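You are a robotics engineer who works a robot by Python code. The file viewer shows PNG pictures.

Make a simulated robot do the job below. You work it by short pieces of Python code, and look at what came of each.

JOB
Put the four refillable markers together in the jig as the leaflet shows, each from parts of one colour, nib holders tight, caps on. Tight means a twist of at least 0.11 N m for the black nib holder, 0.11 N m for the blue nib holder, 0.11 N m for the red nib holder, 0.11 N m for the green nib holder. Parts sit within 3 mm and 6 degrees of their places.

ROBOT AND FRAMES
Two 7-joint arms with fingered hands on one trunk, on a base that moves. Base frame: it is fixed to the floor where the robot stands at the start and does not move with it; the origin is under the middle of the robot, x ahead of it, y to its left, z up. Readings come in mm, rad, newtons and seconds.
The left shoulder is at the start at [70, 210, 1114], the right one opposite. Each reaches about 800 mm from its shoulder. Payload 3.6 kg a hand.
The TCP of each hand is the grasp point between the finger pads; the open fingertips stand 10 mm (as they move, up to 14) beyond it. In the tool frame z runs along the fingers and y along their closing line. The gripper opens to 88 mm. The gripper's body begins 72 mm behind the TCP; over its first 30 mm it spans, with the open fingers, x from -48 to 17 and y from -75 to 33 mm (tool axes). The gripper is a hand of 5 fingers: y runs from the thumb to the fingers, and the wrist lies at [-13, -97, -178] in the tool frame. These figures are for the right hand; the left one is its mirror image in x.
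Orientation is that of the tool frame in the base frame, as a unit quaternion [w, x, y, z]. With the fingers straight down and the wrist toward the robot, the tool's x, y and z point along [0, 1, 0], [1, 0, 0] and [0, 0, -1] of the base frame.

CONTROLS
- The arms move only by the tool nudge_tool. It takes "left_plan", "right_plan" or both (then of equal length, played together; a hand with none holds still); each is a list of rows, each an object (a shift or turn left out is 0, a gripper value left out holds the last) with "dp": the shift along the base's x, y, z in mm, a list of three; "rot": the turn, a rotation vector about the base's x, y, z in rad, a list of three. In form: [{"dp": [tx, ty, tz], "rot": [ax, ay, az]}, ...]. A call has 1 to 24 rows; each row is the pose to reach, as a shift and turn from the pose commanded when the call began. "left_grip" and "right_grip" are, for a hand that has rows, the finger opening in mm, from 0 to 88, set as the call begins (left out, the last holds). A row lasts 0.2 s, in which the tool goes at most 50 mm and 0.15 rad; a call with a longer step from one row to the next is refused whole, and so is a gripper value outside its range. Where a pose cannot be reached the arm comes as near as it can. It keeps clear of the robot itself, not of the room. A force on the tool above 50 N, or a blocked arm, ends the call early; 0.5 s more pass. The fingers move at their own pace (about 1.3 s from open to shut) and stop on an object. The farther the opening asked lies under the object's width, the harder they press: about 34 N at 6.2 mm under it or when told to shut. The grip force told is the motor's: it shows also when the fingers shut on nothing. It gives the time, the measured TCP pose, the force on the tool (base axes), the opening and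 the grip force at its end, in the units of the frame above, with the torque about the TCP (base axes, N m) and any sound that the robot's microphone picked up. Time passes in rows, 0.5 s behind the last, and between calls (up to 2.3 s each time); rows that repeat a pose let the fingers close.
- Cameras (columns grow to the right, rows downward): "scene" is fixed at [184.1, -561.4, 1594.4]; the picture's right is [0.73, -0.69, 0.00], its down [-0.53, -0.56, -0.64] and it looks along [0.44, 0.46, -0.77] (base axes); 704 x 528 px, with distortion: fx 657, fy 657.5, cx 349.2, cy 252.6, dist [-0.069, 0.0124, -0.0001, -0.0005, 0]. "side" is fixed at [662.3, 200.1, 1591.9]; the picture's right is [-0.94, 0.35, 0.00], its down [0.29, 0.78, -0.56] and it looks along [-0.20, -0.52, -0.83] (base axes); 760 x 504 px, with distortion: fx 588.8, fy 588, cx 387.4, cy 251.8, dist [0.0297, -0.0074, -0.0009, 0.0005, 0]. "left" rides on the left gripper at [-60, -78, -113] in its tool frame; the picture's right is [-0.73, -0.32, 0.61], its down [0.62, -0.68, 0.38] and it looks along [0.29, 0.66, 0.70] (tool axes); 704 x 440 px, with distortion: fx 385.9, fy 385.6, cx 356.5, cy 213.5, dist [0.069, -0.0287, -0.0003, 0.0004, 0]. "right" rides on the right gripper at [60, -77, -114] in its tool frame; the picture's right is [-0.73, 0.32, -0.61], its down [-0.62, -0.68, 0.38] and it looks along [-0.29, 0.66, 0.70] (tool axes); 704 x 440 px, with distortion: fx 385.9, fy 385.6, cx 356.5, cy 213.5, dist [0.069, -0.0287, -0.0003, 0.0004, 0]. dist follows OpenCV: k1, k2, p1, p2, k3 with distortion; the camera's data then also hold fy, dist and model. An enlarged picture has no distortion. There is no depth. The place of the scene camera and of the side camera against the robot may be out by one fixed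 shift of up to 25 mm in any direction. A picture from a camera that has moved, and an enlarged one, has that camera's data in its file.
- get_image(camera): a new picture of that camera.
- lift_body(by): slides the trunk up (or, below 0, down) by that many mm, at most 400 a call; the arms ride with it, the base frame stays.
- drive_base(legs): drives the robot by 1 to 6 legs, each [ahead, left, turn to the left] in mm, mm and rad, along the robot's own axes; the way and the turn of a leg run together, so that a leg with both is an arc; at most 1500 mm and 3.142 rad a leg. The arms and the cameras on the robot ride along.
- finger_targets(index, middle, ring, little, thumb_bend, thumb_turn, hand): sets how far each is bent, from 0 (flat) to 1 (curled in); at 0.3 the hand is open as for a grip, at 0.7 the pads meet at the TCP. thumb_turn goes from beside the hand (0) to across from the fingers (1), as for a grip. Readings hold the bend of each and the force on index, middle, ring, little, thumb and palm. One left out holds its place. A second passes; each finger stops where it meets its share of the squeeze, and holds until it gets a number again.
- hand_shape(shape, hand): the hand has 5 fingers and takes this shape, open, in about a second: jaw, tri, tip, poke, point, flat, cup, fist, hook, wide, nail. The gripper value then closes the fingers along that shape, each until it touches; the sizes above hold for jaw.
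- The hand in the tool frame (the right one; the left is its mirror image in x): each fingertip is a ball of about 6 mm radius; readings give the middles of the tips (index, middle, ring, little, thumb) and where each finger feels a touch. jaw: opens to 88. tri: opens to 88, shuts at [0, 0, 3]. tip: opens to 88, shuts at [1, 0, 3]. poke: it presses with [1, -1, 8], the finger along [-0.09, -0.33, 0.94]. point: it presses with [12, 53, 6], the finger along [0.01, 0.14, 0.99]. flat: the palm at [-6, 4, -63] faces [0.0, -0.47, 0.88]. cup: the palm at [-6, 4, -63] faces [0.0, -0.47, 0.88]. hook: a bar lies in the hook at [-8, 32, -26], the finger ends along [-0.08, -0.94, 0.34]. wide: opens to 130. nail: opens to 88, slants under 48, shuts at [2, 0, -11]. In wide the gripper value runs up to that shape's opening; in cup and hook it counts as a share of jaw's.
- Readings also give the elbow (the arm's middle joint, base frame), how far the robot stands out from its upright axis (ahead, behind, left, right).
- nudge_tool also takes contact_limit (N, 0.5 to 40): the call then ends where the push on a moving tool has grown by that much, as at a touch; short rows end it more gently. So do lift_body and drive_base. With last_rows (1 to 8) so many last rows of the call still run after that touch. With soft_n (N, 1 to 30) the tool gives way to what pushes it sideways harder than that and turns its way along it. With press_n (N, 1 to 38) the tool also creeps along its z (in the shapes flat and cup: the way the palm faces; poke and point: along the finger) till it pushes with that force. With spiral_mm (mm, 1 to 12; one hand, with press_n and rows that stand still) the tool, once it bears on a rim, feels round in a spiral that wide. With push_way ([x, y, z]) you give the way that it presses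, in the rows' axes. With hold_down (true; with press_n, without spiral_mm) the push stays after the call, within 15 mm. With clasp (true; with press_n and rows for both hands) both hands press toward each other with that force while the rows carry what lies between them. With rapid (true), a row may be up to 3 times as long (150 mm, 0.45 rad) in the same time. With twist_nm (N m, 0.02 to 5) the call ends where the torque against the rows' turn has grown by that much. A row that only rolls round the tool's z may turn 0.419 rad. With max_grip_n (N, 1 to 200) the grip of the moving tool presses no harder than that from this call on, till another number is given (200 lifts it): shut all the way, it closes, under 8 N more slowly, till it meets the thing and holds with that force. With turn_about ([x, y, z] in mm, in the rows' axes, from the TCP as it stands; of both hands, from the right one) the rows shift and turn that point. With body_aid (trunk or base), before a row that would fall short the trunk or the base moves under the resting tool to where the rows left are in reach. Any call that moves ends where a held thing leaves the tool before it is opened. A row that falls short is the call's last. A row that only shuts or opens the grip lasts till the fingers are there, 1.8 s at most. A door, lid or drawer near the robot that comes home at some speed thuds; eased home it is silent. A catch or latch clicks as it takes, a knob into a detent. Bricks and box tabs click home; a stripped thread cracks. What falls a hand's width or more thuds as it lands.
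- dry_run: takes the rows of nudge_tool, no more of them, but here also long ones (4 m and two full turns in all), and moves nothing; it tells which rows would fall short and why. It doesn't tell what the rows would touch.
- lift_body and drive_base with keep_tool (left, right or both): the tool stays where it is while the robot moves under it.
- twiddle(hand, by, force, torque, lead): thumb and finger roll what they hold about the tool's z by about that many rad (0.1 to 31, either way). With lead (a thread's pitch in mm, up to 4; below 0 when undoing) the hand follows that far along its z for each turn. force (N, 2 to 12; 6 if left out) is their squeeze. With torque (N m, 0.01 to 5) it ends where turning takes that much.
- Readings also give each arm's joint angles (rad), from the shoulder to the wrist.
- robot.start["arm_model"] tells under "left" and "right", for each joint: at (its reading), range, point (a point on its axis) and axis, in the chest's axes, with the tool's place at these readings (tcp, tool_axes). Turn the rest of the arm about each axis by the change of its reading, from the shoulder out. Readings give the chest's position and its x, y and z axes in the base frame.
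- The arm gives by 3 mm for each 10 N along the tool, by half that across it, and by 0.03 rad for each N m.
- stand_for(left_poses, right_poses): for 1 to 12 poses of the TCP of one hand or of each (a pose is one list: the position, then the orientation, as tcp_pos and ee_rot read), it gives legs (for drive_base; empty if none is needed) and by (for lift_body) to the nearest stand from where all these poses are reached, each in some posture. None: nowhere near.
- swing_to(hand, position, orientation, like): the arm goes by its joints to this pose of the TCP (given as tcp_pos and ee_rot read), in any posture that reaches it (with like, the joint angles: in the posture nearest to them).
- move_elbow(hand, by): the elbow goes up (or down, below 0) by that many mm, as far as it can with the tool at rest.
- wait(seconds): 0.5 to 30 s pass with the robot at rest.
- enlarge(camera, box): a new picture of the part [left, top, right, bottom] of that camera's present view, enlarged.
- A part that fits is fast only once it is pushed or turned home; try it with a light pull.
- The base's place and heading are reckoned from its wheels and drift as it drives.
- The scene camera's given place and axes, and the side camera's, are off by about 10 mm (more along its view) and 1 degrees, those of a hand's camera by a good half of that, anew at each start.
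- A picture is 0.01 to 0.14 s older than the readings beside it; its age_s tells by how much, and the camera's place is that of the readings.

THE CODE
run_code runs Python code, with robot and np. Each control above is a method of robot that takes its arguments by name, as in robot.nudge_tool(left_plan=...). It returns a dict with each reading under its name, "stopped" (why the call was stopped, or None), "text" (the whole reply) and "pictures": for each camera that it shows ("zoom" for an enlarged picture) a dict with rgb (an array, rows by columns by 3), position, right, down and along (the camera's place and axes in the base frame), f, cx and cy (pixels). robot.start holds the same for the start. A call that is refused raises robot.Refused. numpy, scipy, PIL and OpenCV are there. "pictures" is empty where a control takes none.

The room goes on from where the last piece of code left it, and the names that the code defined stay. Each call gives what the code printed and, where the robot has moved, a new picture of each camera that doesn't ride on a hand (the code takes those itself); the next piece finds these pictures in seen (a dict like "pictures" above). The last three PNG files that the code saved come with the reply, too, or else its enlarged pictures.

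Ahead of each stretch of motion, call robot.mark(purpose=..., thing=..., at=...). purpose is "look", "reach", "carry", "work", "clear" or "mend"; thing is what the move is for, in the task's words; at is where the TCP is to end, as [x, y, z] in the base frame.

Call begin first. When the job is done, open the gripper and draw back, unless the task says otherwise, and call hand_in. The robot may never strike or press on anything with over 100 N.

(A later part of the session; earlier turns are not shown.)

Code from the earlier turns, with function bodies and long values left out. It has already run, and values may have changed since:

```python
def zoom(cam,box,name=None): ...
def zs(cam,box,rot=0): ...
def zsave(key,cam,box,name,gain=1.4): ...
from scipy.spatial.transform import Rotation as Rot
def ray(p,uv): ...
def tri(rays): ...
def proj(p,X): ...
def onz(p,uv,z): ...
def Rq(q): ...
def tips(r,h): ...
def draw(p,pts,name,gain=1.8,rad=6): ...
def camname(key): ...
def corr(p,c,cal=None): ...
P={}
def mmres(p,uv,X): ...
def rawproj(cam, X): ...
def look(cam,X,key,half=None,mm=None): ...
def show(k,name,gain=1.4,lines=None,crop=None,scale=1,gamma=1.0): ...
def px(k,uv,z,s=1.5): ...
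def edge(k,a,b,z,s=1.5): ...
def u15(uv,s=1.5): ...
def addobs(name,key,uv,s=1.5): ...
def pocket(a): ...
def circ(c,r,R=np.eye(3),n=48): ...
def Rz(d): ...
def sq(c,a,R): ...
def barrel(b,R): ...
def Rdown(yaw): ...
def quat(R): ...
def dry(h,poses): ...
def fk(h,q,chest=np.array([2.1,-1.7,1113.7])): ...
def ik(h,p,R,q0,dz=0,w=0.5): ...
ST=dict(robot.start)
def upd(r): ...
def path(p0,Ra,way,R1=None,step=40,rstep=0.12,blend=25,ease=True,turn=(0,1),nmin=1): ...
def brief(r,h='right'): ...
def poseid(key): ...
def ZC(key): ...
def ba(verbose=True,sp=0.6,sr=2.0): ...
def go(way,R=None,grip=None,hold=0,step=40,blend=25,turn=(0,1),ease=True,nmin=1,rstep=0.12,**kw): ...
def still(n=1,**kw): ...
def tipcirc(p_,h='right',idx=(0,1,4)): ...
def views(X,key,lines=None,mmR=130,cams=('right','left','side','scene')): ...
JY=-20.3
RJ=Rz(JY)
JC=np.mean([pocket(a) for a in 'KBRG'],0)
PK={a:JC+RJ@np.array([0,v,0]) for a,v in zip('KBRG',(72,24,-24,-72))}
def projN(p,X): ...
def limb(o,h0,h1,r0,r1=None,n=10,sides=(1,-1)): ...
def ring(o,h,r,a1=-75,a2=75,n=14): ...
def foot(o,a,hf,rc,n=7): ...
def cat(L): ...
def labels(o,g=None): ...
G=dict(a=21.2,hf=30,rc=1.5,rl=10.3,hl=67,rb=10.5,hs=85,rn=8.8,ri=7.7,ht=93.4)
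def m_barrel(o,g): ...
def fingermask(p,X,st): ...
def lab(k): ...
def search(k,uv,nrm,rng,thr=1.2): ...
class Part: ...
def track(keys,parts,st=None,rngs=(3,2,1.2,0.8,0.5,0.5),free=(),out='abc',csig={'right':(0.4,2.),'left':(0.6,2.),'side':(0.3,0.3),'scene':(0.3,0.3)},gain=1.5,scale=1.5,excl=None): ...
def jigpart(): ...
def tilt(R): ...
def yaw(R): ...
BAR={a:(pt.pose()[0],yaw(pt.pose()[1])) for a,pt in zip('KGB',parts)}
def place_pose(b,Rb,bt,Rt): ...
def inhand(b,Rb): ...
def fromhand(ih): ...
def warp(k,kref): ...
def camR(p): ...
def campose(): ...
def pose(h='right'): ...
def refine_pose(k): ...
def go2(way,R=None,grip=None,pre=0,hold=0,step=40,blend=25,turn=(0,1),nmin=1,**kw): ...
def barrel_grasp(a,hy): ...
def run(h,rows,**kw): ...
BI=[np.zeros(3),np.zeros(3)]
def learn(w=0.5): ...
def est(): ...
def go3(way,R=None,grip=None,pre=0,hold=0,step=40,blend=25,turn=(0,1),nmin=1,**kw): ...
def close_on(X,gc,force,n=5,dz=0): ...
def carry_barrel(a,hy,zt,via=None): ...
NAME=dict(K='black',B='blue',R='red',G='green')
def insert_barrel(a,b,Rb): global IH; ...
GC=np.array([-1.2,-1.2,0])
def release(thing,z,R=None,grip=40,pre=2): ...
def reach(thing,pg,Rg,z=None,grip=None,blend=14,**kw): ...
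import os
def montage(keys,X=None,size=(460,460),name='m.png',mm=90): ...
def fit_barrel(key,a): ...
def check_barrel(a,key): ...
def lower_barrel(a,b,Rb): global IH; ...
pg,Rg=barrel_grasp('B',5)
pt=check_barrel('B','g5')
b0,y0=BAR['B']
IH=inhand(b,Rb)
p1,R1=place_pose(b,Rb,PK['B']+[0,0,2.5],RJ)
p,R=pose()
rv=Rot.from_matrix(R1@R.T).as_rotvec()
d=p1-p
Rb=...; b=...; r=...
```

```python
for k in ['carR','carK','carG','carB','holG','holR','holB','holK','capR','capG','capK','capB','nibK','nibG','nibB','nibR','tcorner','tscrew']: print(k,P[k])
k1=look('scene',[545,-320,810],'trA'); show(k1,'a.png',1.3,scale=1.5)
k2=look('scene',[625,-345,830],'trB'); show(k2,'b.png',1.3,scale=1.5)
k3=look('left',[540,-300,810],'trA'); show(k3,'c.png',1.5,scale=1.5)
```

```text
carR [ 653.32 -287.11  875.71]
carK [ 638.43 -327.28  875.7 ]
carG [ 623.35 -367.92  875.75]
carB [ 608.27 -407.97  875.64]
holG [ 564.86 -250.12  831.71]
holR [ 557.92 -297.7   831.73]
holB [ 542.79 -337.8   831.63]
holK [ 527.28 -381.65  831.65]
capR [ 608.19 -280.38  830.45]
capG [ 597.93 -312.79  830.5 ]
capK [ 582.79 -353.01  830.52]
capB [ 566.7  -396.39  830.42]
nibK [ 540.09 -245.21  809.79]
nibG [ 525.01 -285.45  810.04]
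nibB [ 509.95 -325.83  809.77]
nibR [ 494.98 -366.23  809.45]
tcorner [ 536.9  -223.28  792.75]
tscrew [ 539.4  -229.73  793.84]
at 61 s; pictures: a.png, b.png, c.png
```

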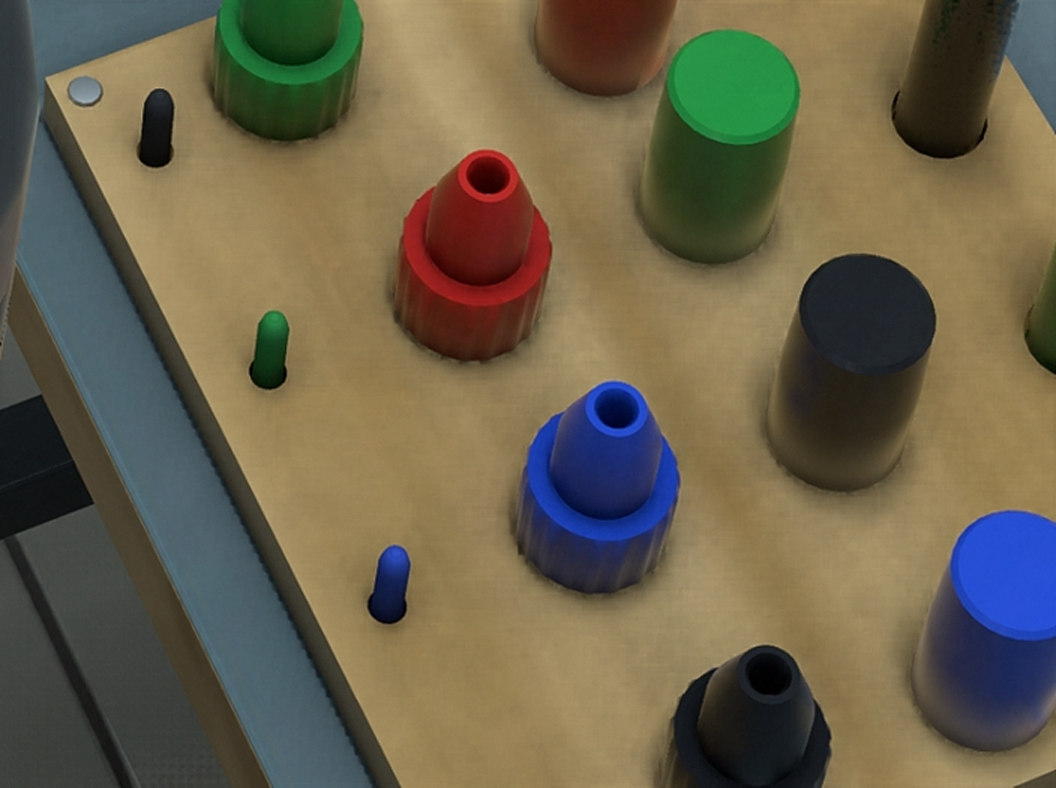

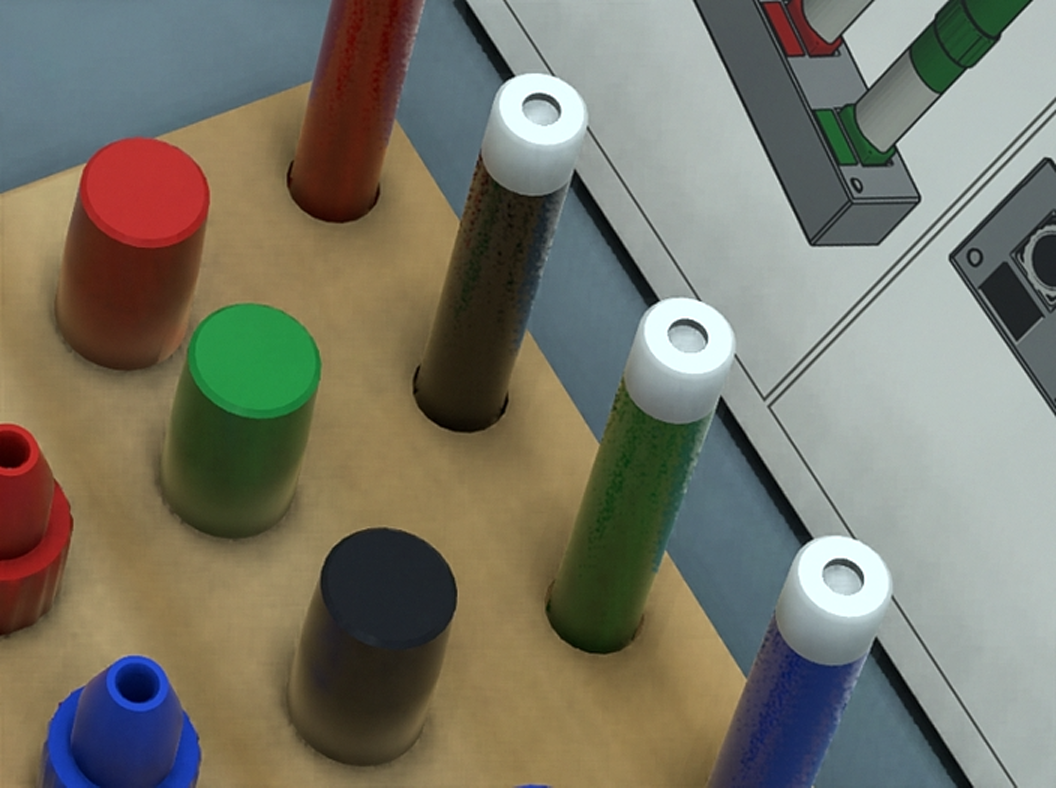

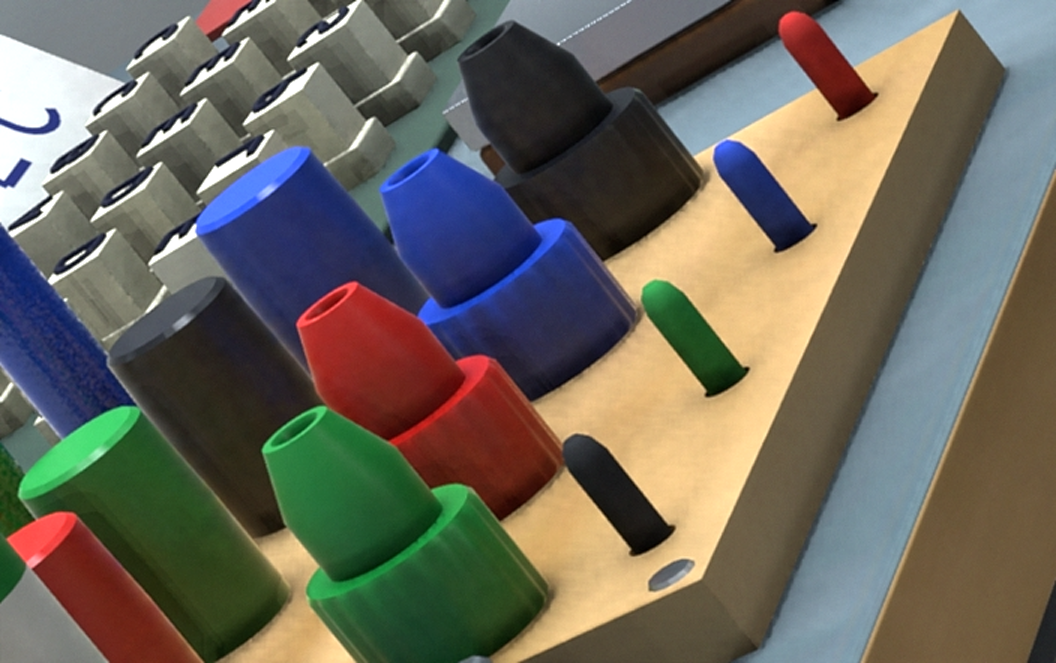

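```python
G.update(Hr=12,Hh=18.5,Hs=8.2,Hc=27.5,Ht=38.5,Hrt=4.6,Hri=3.0,Cr=10.4,Ch=37.5,Kr=6.9,Kw=7.2,Kh=12.,Ki=2.7,Nr=2.5)
KL=[80.]; NL=[17.]
def m_holder(o,g):
    return cat([limb(o,2,g['Hh']-1.5,g['Hr'],n=7),limb(o,g['Hh']+3,g['Hc']-1,g['Hs'],n=4),limb(o,g['Hc']+1,g['Ht']-1,g['Hs']+(g['Hrt']-g['Hs'])/(g['Ht']-g['Hc']),g['Hrt']-(g['Hrt']-g['Hs'])/(g['Ht']-g['Hc']),n=6),
      ring(o,0,g['Hr'],-75,75,10),ring(o,g['Hh'],g['Hr'],-80,80,10),ring(o,g['Hh'],g['Hs'],-70,70,7),ring(o,g['Ht'],g['Hri'],-180,150,12),ring(o,g['Ht'],g['Hrt'],120,240,6)])
def m_cap(o,g):
    return cat([limb(o,2,g['Ch']-3,g['Cr'],n=14),ring(o,0,g['Cr'],-75,75,14),ring(o,g['Ch']-1,g['Cr'],-75,75,10),ring(o,g['Ch'],g['Cr']-1,125,235,8)])
def m_cart(o,g):
    L=[limb(o,-KL[0]+3,-g['Kh']-3,g['Kr'],n=22),limb(o,-g['Kh']+1,-2.5,g['Kw'],n=4),ring(o,-g['Kh'],g['Kw'],-75,75,10),ring(o,0,g['Ki'],-180,150,10)]
    if 'KL' in g: L.append(ring(o,-g['KL'],g['Kr'],-70,70,10))
    return cat(L)
def m_nib(o,g):
    r=g['Nr']; c=np.array([0,0,-r]); v=(o-c)/np.linalg.norm(o-c); e1=np.cross(v,[0,0,1.]); e1/=np.linalg.norm(e1); e2=np.cross(e1,v); a=np.radians(np.linspace(25,155,7))
    top=(c+r*(np.outer(np.cos(a),e1)+np.outer(np.sin(a),e2)),np.outer(-np.sin(a),e1)+np.outer(np.cos(a),e2),np.ones(7,bool))
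    L=[limb(o,-NL[0]+2,-r-1,r,n=int(NL[0]/1.5)),top]
    if 'NL' in g: L.append(ring(o,-g['NL'],r-0.3,-60,60,6))
    return cat(L)
TZ=793.1
hol={a:Part(m_holder,[*P['hol'+a][:2],TZ],sp=(1.5,1.5,.3),sr=(1,1,1)) for a in 'GRBK'}
cap={a:Part(m_cap,[*P['cap'+a][:2],TZ],sp=(1.5,1.5,.3),sr=(1,1,1)) for a in 'RGKB'}
nib={a:Part(m_nib,P['nib'+a]+[0,0,1.3],sp=(1.5,1.5,1.5),sr=(20,20,1),piv=-17) for a in 'KGBR'}
car={a:Part(m_cart,P['car'+a],sp=(1.5,1.5,1),sr=(10,10,1),piv=-83) for a in 'RKGB'}
ks=['sc_trA','sc_trB','L_trA',look('side',[550,-320,810],'trA'),look('side',[630,-345,840],'trB'),look('scene',[515,-370,805],'trC'),look('scene',[590,-270,825],'trD')]
g=track(ks,list(hol.values())+list(nib.values()),free=['Hr','Hh','Hs','Hc','Ht','Hrt','Hri','Nr'],rngs=(1.2,0.8,0.5,0.5),out='a_c'); G.update(g)
g=track(ks,list(cap.values())+list(car.values()),free=['Cr','Ch','Kr','Kw','Kh','Ki'],rngs=(1.2,0.8,0.5,0.5),out='_b'); G.update(g); os.remove('_.png')
for n,D in (('hol',hol),('cap',cap),('nib',nib),('car',car)):
    for a,pt in D.items(): print(n,a,pt.pose()[0],pt.pose()[1][:2,2]*57.3)
```

```text
inliers {('sc_trA', 0): '40/43', ('sc_trA', 1): '74/79', ('sc_trA', 2): '72/77', ('sc_trA', 3): '51/54', ('sc_trA', 4): '29/29', ('sc_trA', 5): '27/29', ('sc_trA', 6): '27/29', ('sc_trB', 1): '35/36', ('sc_trB', 2): '50/51', ('L_trA', 0): '60/71', ('L_trA', 1): '44/61', ('L_trA', 2): '53/71', ('L_trA', 3): '61/67', ('L_trA', 4): '25/27', ('L_trA', 5): '25/29', ('L_trA', 6): '25/29', ('L_trA', 7): '26/29', ('si_trA', 0): '49/49', ('si_trA', 1): '77/79', ('si_trA', 2): '78/79', ('si_trA', 3): '57/63', ('si_trA', 4): '2/4', ('si_trA', 5): '28/29', ('si_trA', 6): '29/29', ('si_trA', 7): '29/29', ('si_trB', 0): '27/27', ('si_trB', 1): '75/76', ('si_trB', 2): '69/69', ('si_trB', 3): '60/67',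 ('sc_trC', 2): '73/77', ('sc_trC', 3): '71/75', ('sc_trC', 5): '1/2', ('sc_trC', 6): '27/29', ('sc_trC', 7): '27/29', ('sc_trD', 0): '77/79', ('sc_trD', 1): '70/74', ('sc_trD', 4): '29/29', ('sc_trD', 5): '19/19'}
cam nuis {'left': [0.4, -0.5, 0.4, -1.8, -0.4, 1.1], 'scene': [0.0, 0.1, 0.0, -0.1, 0.0, 0.1], 'side': [0.0, 0.2, -0.2, -0.2, 0.0, 0.0]}
{'Hr': 11.7, 'Hh': 17.54, 'Hs': 8.03, 'Hc': 26.86, 'Ht': 37.68, 'Hrt': 4.49, 'Hri': 3.2, 'Nr': 2.42}
inliers {('sc_trA', 0): '15/21', ('sc_trA', 1): '47/59', ('sc_trA', 2): '46/58', ('sc_trA', 3): '31/38', ('sc_trA', 5): '17/19', ('sc_trA', 6): '4/4', ('sc_trB', 0): '51/60', ('sc_trB', 1): '48/60', ('sc_trB', 2): '47/58', ('sc_trB', 4): '31/32', ('sc_trB', 5): '66/71', ('sc_trB', 6): '62/71', ('sc_trB', 7): '54/60', ('L_trA', 0): '15/20', ('L_trA', 1): '30/42', ('L_trA', 2): '40/46', ('L_trA', 3): '35/46', ('L_trA', 6): '3/3', ('L_trA', 7): '16/18', ('si_trA', 0): '43/53', ('si_trA', 1): '39/51', ('si_trA', 2): '41/52', ('si_trA', 3): '43/49', ('si_trA', 4): '25/37', ('si_trA', 5): '52/57', ('si_trA', 6): '56/65', ('si_trA', 7): '18/21', ('si_trB', 0): '34/39', ('si_trB', 1): '37/48', ('si_trB', 2): '42/55', ('si_trB', 3): '45/57', ('si_trB', 4): '47/57', ('si_trB', 5): '64/69', ('si_trB', 6): '57/67', ('si_trB', 7): '38/41', ('sc_trC', 2): '25/32', ('sc_trC', 3): '50/59', ('sc_trD', 0): '52/60', ('sc_trD', 1): '50/60', ('sc_trD', 2): '17/20', ('sc_trD', 4): '65/68', ('sc_trD', 5): '44/44'}
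cam nuis {'left': [-0.2, -0.1, 0.0, 0.2, -0.3, 1.4], 'scene': [0.0, 0.1, 0.1, 0.0, 0.0, 0.0], 'side': [0.1, 0.0, -0.0, 0.0, 0.1, -0.0]}
{'Cr': 10.62, 'Ch': 38.53, 'Kr': 6.94, 'Kw': 7.19, 'Kh': 12.95, 'Ki': 2.88}
hol G [ 564.96 -250.06  793.12] [-0.01 -0.  ]
hol R [ 557.95 -297.77  793.19] [-0.01  0.02]
hol B [ 542.91 -338.04  793.21] [0.01 0.01]
hol K [ 527.41 -381.82  793.18] [-0.01  0.01]
cap R [ 608.41 -280.37  793.07] [ 0. -0.]
cap G [ 598.04 -312.78  793.03] [0.01 0.01]
cap K [ 583.05 -353.08  793.05] [0.01 0.01]
cap B [ 566.81 -396.59  793.14] [0.01 0.02]
nib K [ 540.21 -245.14  809.69] [-0.06 -0.12]
nib G [ 525.14 -285.48  809.66] [-0.02 -0.02]
nib B [ 510.08 -325.81  809.68] [-0.   -0.08]
nib R [ 495.03 -366.14  809.63] [0.07 0.  ]
car R [ 653.38 -287.51  876.12] [-0.03 -0.05]
car K [ 638.36 -327.74  876.11] [0.01 0.05]
car G [ 623.33 -368.03  876.07] [-0.08 -0.01]
car B [ 608.23 -408.33  876.1 ] [-0.01  0.02]
at 61 s; pictures: a.png, c.png, b.png
```

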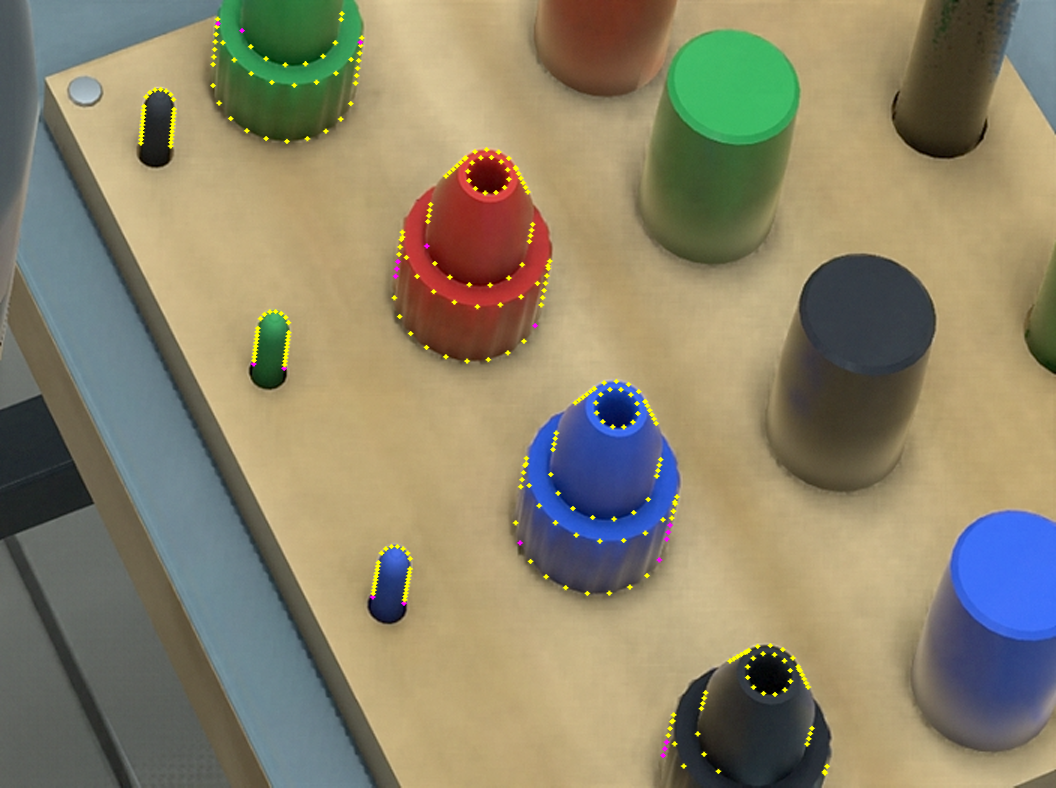

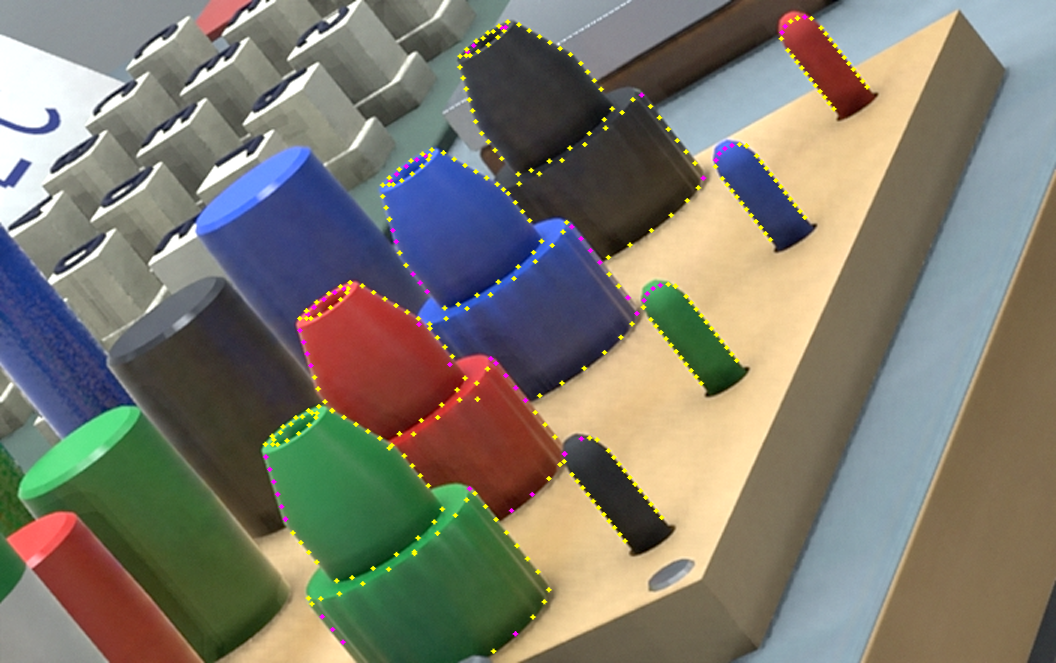

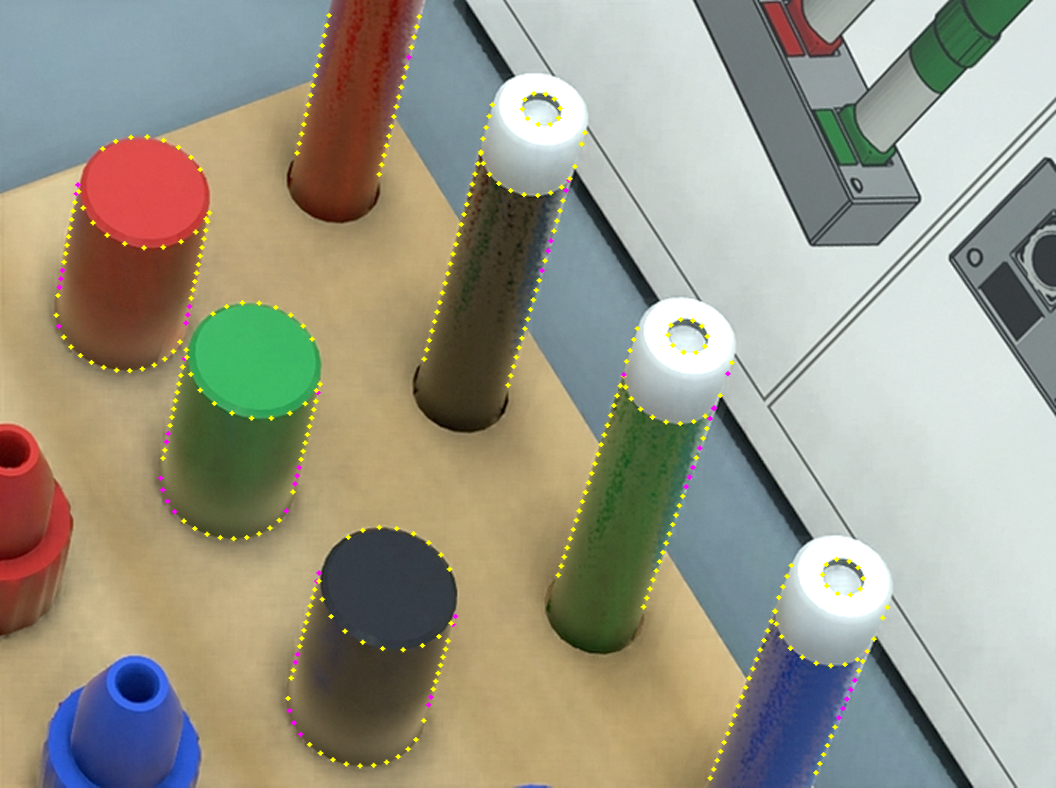

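```python
CAR={a:pt.pose()[0] for a,pt in car.items()}; HOL={a:pt.pose()[0] for a,pt in hol.items()}; CAP={a:pt.pose()[0] for a,pt in cap.items()}; NIB={a:pt.pose()[0] for a,pt in nib.items()}
BI[0][:]=[0.2,-0.8,-0.3]; BI[1][:]=[-0.006,0.002,0]
release('blue barrel',905,Rdown(0),grip=36)
GC=np.array([-0.8,-1.2,0]); Rg=Rdown(-8); pg=CAR['R']-[0,0,3]-Rg@GC
reach('red cartridge',pg,Rg,blend=12)
def check_part(model,X0,key,h=0,mm=130,sr=(3,3,1),cams=('right','side','left'),piv=0,extra=(),mont=80):
    X=X0+[0,0,h]; ks=[look(c,X,key,mm=mm if c=='right' else None) for c in cams]
    pt=Part(model,X0,sp=0.3,sr=sr,piv=piv); track(ks,[pt]+list(extra),st=ST,rngs=(2,1.2,.8,.5),csig={'right':(0.7,2.),'left':(.6,2.),'side':(.3,.3),'scene':(.3,.3)},out=''); refine_pose(ks[0]); p,R=pose(); montage(ks,X,mm=mont)
    print('part in hand',R.T@(pt.at(h)-p),'wanted',GC); learn(); return pt
KL[0]=80
pt=check_part(m_cart,CAR['R'],'c1',h=-6,piv=-83)
def m_barrel_in(o,g):
    return cat([limb(o,g['hf']+6,g['hl']-2,g['rl'],n=12),limb(o,g['hl']+2,g['hs']-2,g['rb'],n=6),ring(o,g['hl'],g['rb']),ring(o,g['ht'],g['ri'],-180,160,18),ring(o,g['ht'],g['rn'],110,250,8)])
ks=[look('left',JC+[0,0,35],'allb',mm=240),look('side',PK['B']+[8,22,35],'allb1'),look('side',PK['R']+[-8,-22,35],'allb2')]
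bs={a:Part(m_barrel_in,PK[a]-[0,0,23.7],RJ,sp=(.5,.5,1),sr=(15,15,1)) for a in 'KBRG'}
track(ks,list(bs.values())+[jigpart()],st=ST,out='a',rngs=(1.2,.8,.5,.5))
for a,q in bs.items(): print(a,q.pose()[0]-PK[a],'top',q.at(G['ht']),q.pose()[1][:2,2]*57.3)
```

```text
t 63.7 stop: None | p [631.0, -86.3, 903.4] F [-0.1, -0.1, 0.0] T [0.02, -0.03, 0.0] gap 35.7 grip 0.0 ff [0.0, 0.0, 0.0, 0.1, 0.0, 0.0]
   rows 4 err [-0.32  0.31 -1.47] rot err mrad [-1.69 -1.68  0.83]
t 66.0 stop: None | p [654.8, -286.4, 871.4] F [0.4, 0.5, 1.2] T [0.01, 0.04, -0.02] gap 35.7 grip 0.1 ff [0.0, 0.1, 0.0, 0.0, 0.0, 0.1]
   rows 9 err [ 0.29 -0.89 -1.96] rot err mrad [3.43 1.45 1.89]
inliers {('R_c1', 0): '61/72', ('si_c1', 0): '58/72', ('L_c1', 0): '38/43'}
cam nuis {'left': [0.0, 0.0, 0.0, -0.3, 0.0, 0.2], 'right': [-0.1, 0.1, 0.0, -0.2, 0.1, -0.1], 'side': [0.0, 0.0, 0.0, 0.0, 0.0, -0.0]}
part in hand [ 0.07 -1.44  0.92] wanted [-0.8 -1.2  0. ]
   true-cmd [ 0.37 -1.72 -2.34] [-2.4   4.39  1.84]
inliers {('L_allb', 0): '73/74', ('L_allb', 1): '65/75', ('L_allb', 2): '63/75', ('L_allb', 3): '59/76', ('L_allb', 4): '54/57', ('si_allb1', 0): '63/76', ('si_allb1', 1): '74/76', ('si_allb1', 4): '40/40', ('si_allb2', 1): '19/19', ('si_allb2', 2): '68/71', ('si_allb2', 3): '74/76', ('si_allb2', 4): '32/32'}
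cam nuis {'left': [1.0, -1.1, 1.2, -0.7, -0.6, 0.7], 'side': [0.1, -0.0, -0.0, 0.1, 0.1, 0.0]}
K [  0.26   0.23 -23.87] top [647.68 -42.8  880.3 ] [ 0.18 -0.1 ]
B [  0.19   0.19 -23.79] top [630.9  -88.09 880.38] [ 0.15 -0.25]
R [  0.32   0.07 -23.63] top [ 614.33 -132.88  880.54] [ 0.12 -0.03]
G [  0.3    0.02 -23.49] top [ 597.68 -177.7   880.68] [0.14 0.12]
at 66 s; pictures: scene, side, m.png, a.png
```

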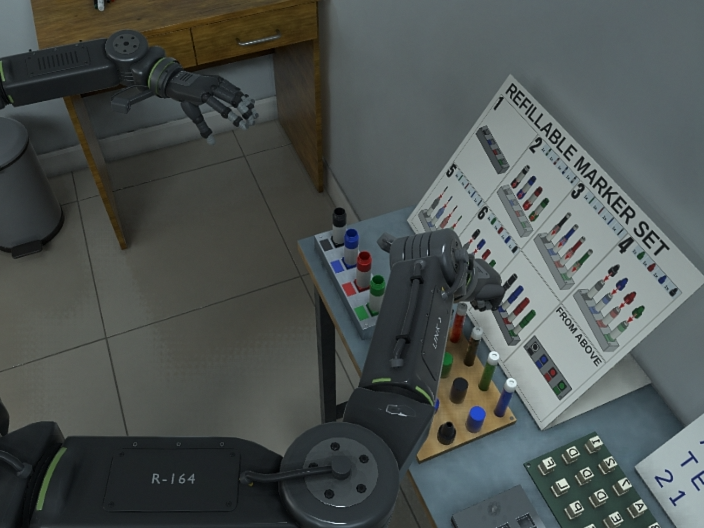

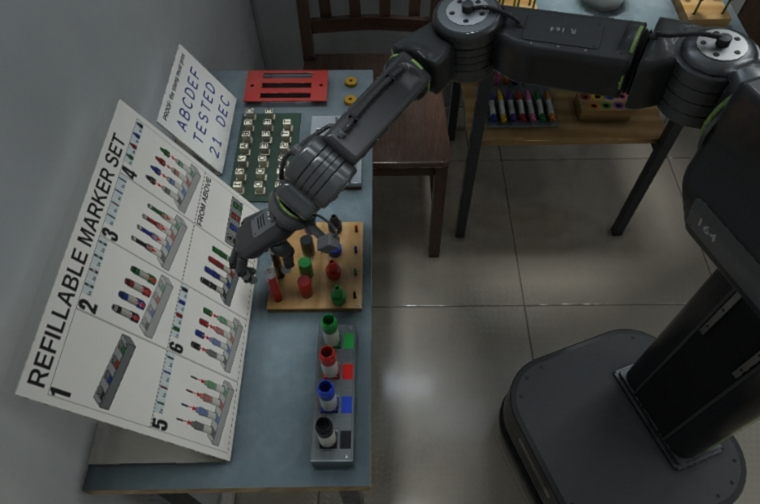

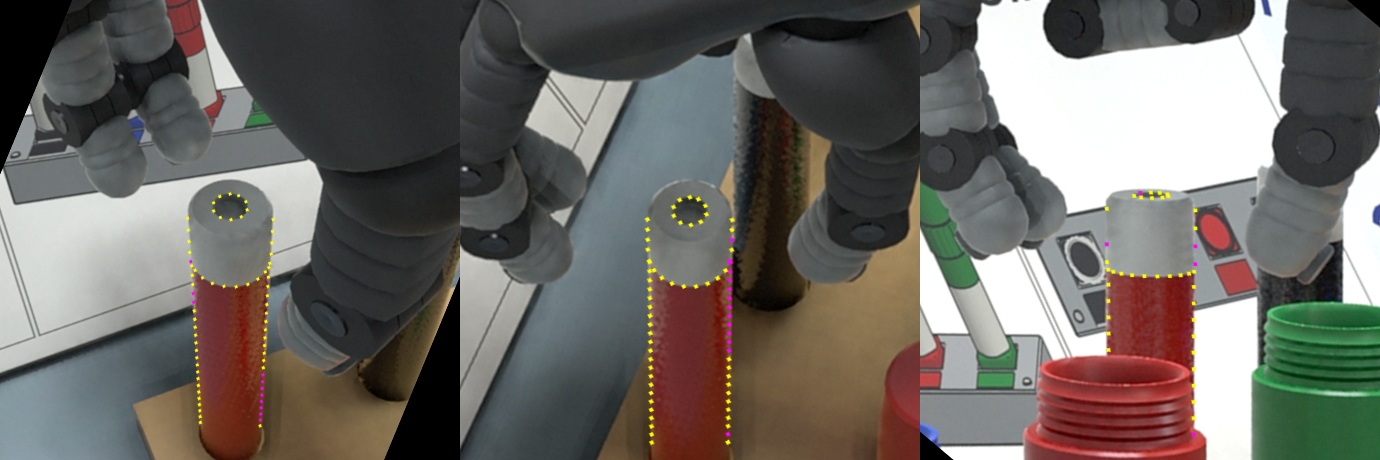

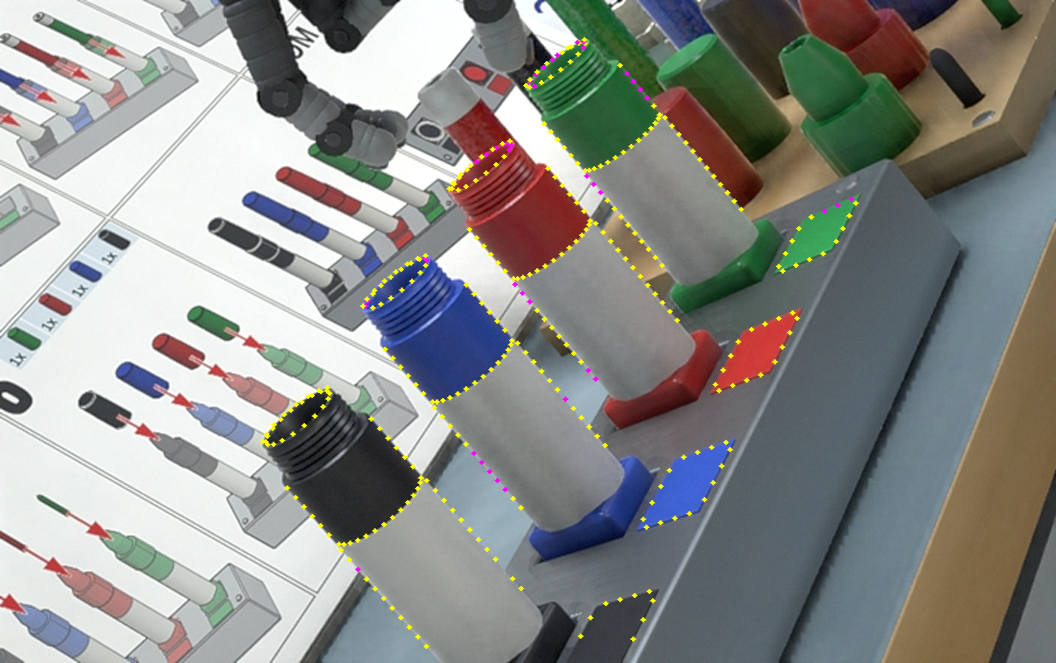

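```python
BT={a:q.pose() for a,q in bs.items()}; BTOP={a:q.at(G['ht']) for a,q in bs.items()}
def take_cart(a,pt,force=8,gap=6):
    global IH
    p,R=pose(); r=close_on(pt.at(-6),GC,force,n=7,dz=float(np.clip(pt.at(0)[2]-4.2-p[2],-2,2))); print(r['right_fingertips'])
    IH=inhand(CAR[a],np.eye(3)); IH=(np.r_[GC[:2],IH[0][2]],IH[1]); p,R=est(); Rt=Rdown(-3); tg=BTOP[a]+[0,0,KLEN+gap]-Rt@IH[0]
    robot.mark(purpose='carry',thing=NAME[a]+' cartridge',at=[float(tg[0]),float(tg[1]),888.])
    zt=tg[2]+10
    r=go3([[p[0],p[1],zt],[tg[0],tg[1],zt],tg],Rt,blend=18,turn=(.3,.9),step=32); print(r['right_fingertips'])
KLEN=94.
take_cart('R',pt)
b,Rb=fromhand(IH); X=BTOP['R']+[0,0,15]
ks=[look('right',X+[0,0,25],'c2',mm=150),look('left',X,'c2'),look('side',X+[0,0,10],'c2'),look('left',X+[0,0,35],'c2w',mm=220)]
L=[circ(b-Rb[:,2]*h,7,Rb) for h in (0,13,90)]+[circ(BTOP['R'],9)]
for k,n in zip([ks[0],ks[3],ks[2]],'abc'): show(k,n+'.png',1.4,L,scale=1.5,gamma=.8)
```

```text
centring [-0.12  0.9   0.89]
t 68.0 stop: None | p [655.5, -286.4, 872.9] F [-0.2, 0.7, -0.3] T [-0.04, 0.0, 0.03] gap 6.1 grip 6.2 ff [2.5, 4.2, 0.0, 0.0, 6.1, 0.0]
[[8.1, 7.6, 3.3], [-7.8, 10.2, 3.7], [-21.0, -6.1, -49.0], [-30.6, -7.3, -55.3], [-0.2, -10.1, 3.2]]
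t 70.7 stop: None | p [614.7, -131.1, 978.3] F [-0.1, -0.7, -0.4] T [0.0, 0.02, 0.01] gap 6.1 grip 7.7 ff [3.9, 6.5, 0.0, 0.0, 8.3, 0.1]
   rows 11 err [-0.26  2.12  0.77] rot err mrad [ 0.43 -0.15 -4.17]
[[6.5, 8.3, 2.8], [-6.5, 10.1, 3.7], [-20.9, -3.8, -55.3], [-31.2, -3.6, -58.9], [-0.4, -9.4, 1.6]]
at 71 s; pictures: scene, side, a.png, b.png, c.png
```

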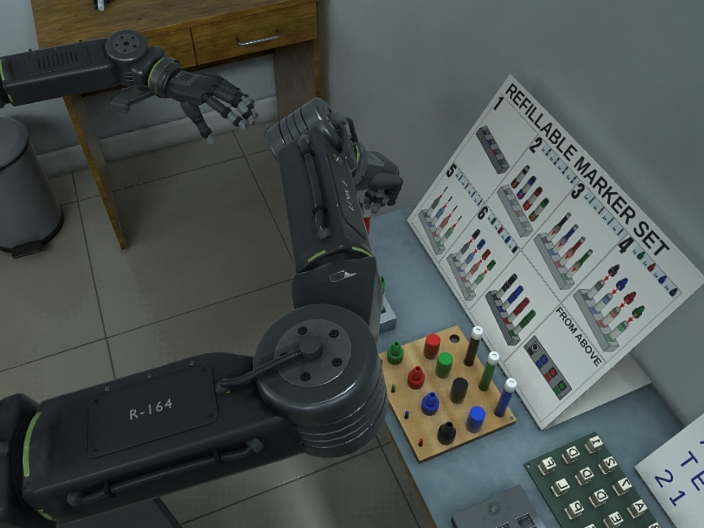

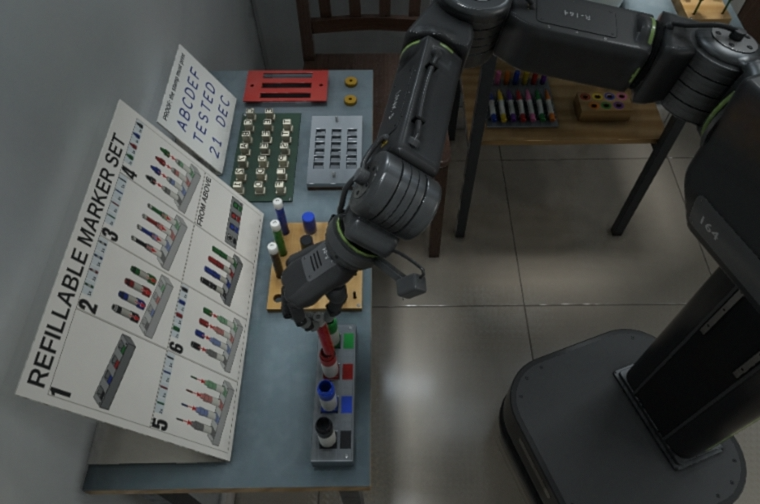

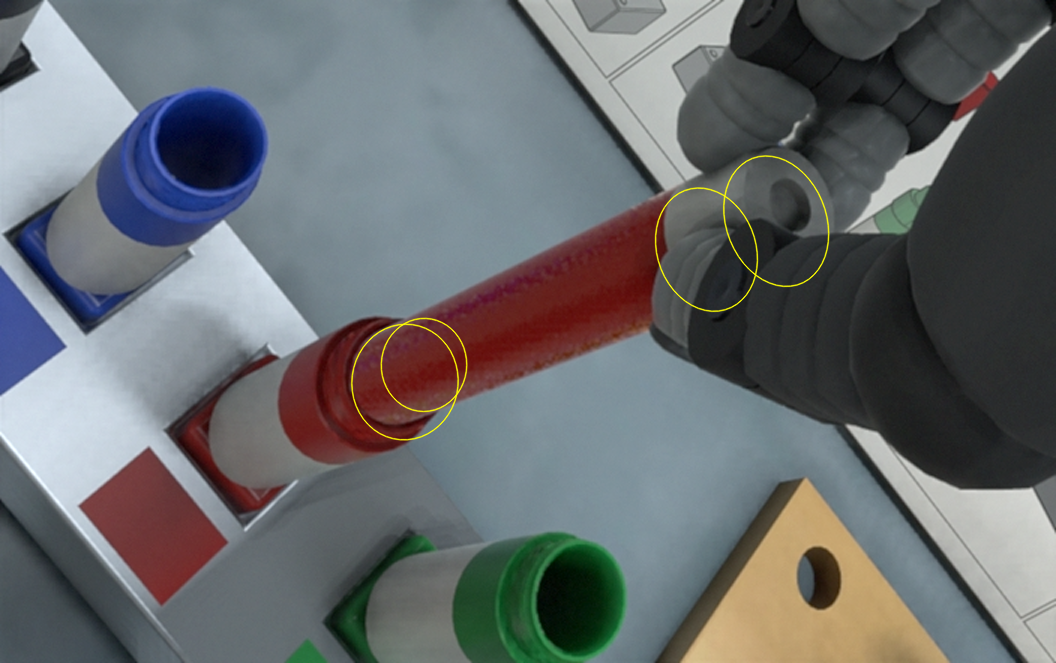

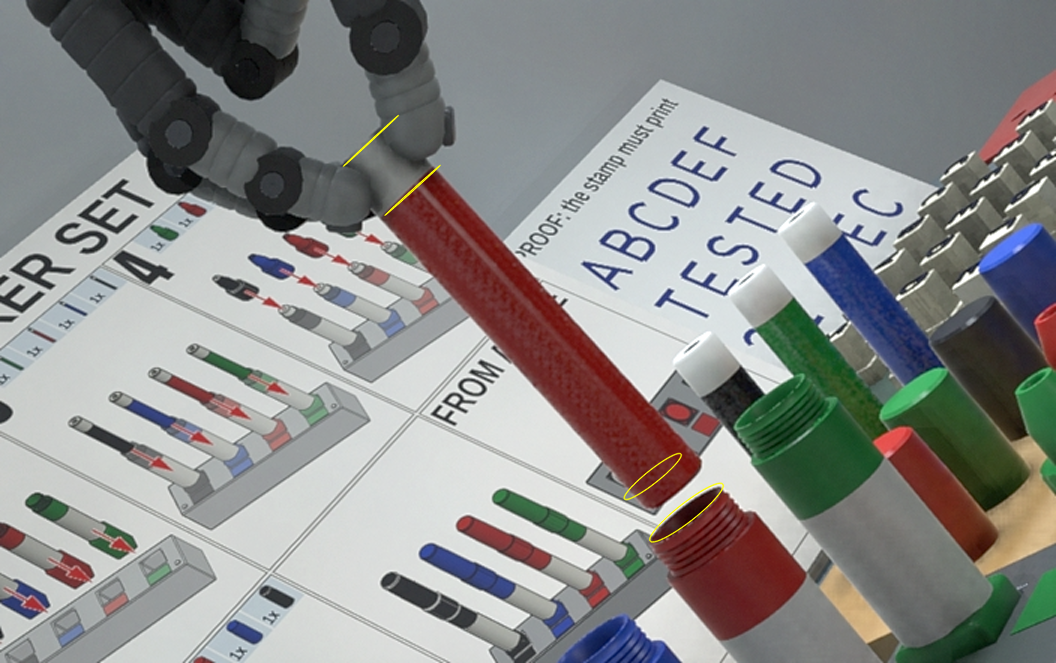

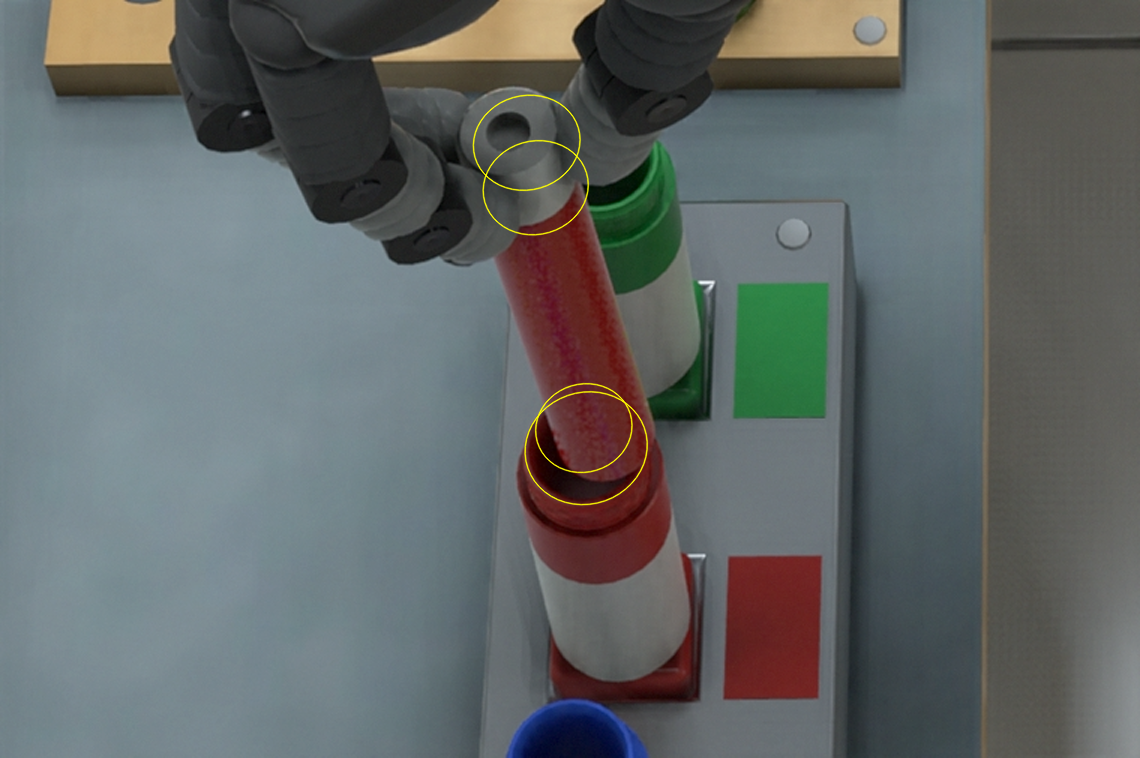

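```python
G['KL']=94.; KL[0]=94
def occl(cyls):
    """edge points hidden behind upright cylinders [(part index, radius, h0, h1)]"""
    def ex(k,p,X,j,poses):
        m=np.zeros(len(X),bool); o=p['position']
        for i,r,h0,h1 in cyls:
            if i==j: continue
            b_,R_=poses[i] if isinstance(i,int) else i; A=(X-b_)@R_; O=R_.T@(o-b_); D=O-A; a=(D[:,:2]**2).sum(1); bb=(A[:,:2]*D[:,:2]).sum(1); c=(A[:,:2]**2).sum(1)-r*r; ds=bb*bb-a*c; s=np.sqrt(np.maximum(ds,0))
            t0=np.maximum((-bb-s)/a,1e-3);t1=np.minimum((-bb+s)/a,1); z0=A[:,2]+t0*D[:,2];z1=A[:,2]+t1*D[:,2]
            m|=(ds>0)&(t1>t0)&(np.maximum(z0,z1)>h0)&(np.minimum(z0,z1)<h1)
        return m
    return ex
def others(a,top): return [((BT[c][0],np.eye(3)),11.5,0,top.get(c,93) if isinstance(top,dict) else top) for c in 'KBRG' if c!=a]
def barpart(a): return Part(m_barrel_in,*BT[a],sp=(.3,.3,.15),sr=(5,5,.1))
def fit_cart(a,key,free=(),init=None,rngs=(3,2,1.2,0.8,0.5,0.5)):
    b,Rb=fromhand(IH) if init is None else init; X=BTOP[a]+[0,0,12]; M=(b+BTOP[a])/2
    ks=[look('right',M,key,mm=170),look('left',X,key),look('side',M-[0,0,15],key),look('left',M-[0,0,15],key+'w',mm=260)]
    held=Part(m_cart,b,Rb,sp=3,sr=(60,60,.1),piv=-6); bar=barpart(a)
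    g=track(ks,[held,bar,jigpart()],st=ST,out='',free=free,rngs=rngs,excl=occl([(0,7.4,-G['KL'],0),(1,10.6,0,85),(1,8.9,85,92.3)]+others(a,93))); refine_pose(ks[0]); montage([ks[0],ks[3],ks[2]],M-[0,0,8],mm=140)
    b,Rb=held.pose(); p,R=pose(); tp=bar.at(G['ht']); print('cartridge foot - mouth',held.at(-g['KL'])-tp,'top - mouth',b-tp,'lean',Rb[:2,2]*57.3,'| in hand',R.T@(b-p),R.T@Rb[:,2]*57.3); learn(); BTOP[a]=tp; return b,Rb
b,Rb=fromhand(IH); b,Rb=fit_cart('R','c2',free=['KL'],init=(b+[2.2,-1,0],Rot.from_rotvec([0.01,0.045,0]).as_matrix()))
```

```text
inliers {('R_c2', 0): '60/66', ('R_c2', 1): '46/55', ('R_c2', 2): '33/33', ('L_c2', 0): '38/40', ('L_c2', 1): '60/61', ('si_c2', 0): '49/62', ('si_c2', 1): '54/59', ('si_c2', 2): '32/32', ('L_c2w', 0): '67/74', ('L_c2w', 1): '69/76', ('L_c2w', 2): '28/32'}
cam nuis {'left': [-0.1, -0.3, 0.2, 0.6, 0.3, -0.4], 'right': [0.6, 0.6, -0.0, -1.4, 2.6, -0.6], 'side': [0.0, 0.0, 0.0, 0.1, 0.0, -0.0]}
{'KL': 94.94}
cartridge foot - mouth [-3.14  2.79  6.84] top - mouth [  1.38   0.33 101.63] lean [ 2.73 -1.49] | in hand [-1.24  0.96 -3.81] [ -1.45   2.84 -57.21]
   true-cmd [-0.29 -0.33 -0.19] [-6.65  2.4  -4.68]
at 71 s; pictures: m.png
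```

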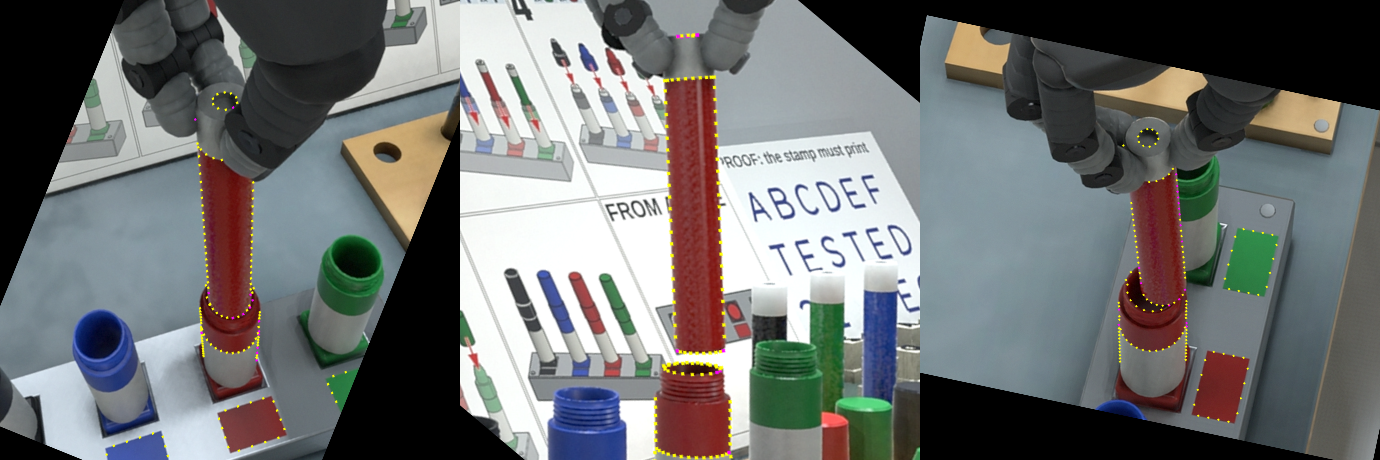

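```python
G['KL']=95.; KL[0]=95; KLEN=95.
def upright(Rb):
    v=np.cross(Rb[:,2],[0,0,1.]); return Rot.from_rotvec(v/max(np.linalg.norm(v),1e-9)*np.arcsin(np.linalg.norm(v))).as_matrix()@Rb
def delta(b,Rb,bt,Rt=None):
    global IH
    IH=inhand(b,Rb); p1,R1=place_pose(b,Rb,bt,upright(Rb) if Rt is None else Rt); p,R=pose(); return p1-p,Rot.from_matrix(R1@R.T).as_rotvec()
def align(b,Rb,bt,Rt=None):
    d,rv=delta(b,Rb,bt,Rt); return run('right',[{'dp':(d*[t,t,t*t]).tolist(),'rot':(rv*t).tolist()} for t in(.45,.85,1)])
def cart_ok(a,b,Rb,tol=1.6): return np.linalg.norm((b-Rb[:,2]*95-BTOP[a])[:2])<tol and tilt(Rb)<1.5
def lower_cart(a,b,Rb):
    h=min((b-BTOP[a])[2]-95,2.5); d,rv=delta(b,Rb,BTOP[a]+[0,0,95+h]); tot=95+h-14.5
    return run('right',[{'dp':(d+[0,0,-z]).tolist(),'rot':rv.tolist()} for z in [0,1.5,4,8]+list(np.linspace(13,tot-2,14))+[tot]],contact_limit=3)
align(b,Rb,BTOP['R']+[0,0,95+3]); b,Rb=fit_cart('R','c3')
if cart_ok('R',b,Rb): r=lower_cart('R',b,Rb); b,Rb=fit_cart('R','c4')
```

```text
t 71.6 stop: None | p [614.5, -130.7, 974.6] F [0.7, 0.7, 0.0] T [0.0, 0.01, 0.0] gap 5.9 grip 7.7 ff [3.3, 6.3, 0.1, 0.1, 8.3, 0.0]
inliers {('R_c3', 0): '61/63', ('R_c3', 1): '55/61', ('R_c3', 2): '29/29', ('L_c3', 0): '40/42', ('L_c3', 1): '58/60', ('si_c3', 0): '50/60', ('si_c3', 1): '56/62', ('si_c3', 2): '32/32', ('L_c3w', 0): '63/72', ('L_c3w', 1): '68/75', ('L_c3w', 2): '28/32'}
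cam nuis {'left': [0.0, -0.3, 0.0, 1.0, 0.1, 0.2], 'right': [0.0, -0.1, -0.3, -0.4, -1.9, 0.7], 'side': [0.1, -0.0, 0.0, 0.1, 0.0, -0.0]}
cartridge foot - mouth [-0.09 -1.09  3.29] top - mouth [-0.26 -0.1  98.29] lean [-0.11  0.6 ] | in hand [-1.58  1.01 -4.28] [ -0.65   2.59 -57.24]
   true-cmd [-0.67 -0.15 -0.39] [-2.77  4.04  3.69]
t 73.1 stop: stopped in row 5 (right hand): the force on the tool changed by as much as was asked; the commanded pose now lies on the row's line, as far along as the tool got | p [614.0, -131.6, 972.0] F [-0.1, 0.5, 0.8] T [0.0, -0.02, 0.0] gap 4.9 grip 7.5 ff [2.4, 6.7, 0.0, 0.0, 8.1, 0.0]
inliers {('R_c4', 0): '37/53', ('R_c4', 1): '50/59', ('R_c4', 2): '28/28', ('L_c4', 0): '18/26', ('L_c4', 1): '43/44', ('si_c4', 0): '24/38', ('si_c4', 1): '53/57', ('si_c4', 2): '32/32', ('L_c4w', 0): '27/49', ('L_c4w', 1): '55/59', ('L_c4w', 2): '30/32'}
cam nuis {'left': [0.3, -0.3, 0.3, 1.2, 0.1, 1.5], 'right': [0.3, -0.6, -0.1, 2.3, 0.8, -0.4], 'side': [0.1, -0.1, 0.0, 0.1, 0.1, -0.0]}
cartridge foot - mouth [2.07 2.52 0.04] top - mouth [-0.03 -0.26 94.98] lean [-1.26 -1.68] | in hand [-1.63  0.5  -5.66] [ -2.39   1.67 -57.23]
   true-cmd [ 0.03 -0.42 -0.53] [-3.   -0.37  3.16]
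at 73 s; pictures: scene, side, m.png
```

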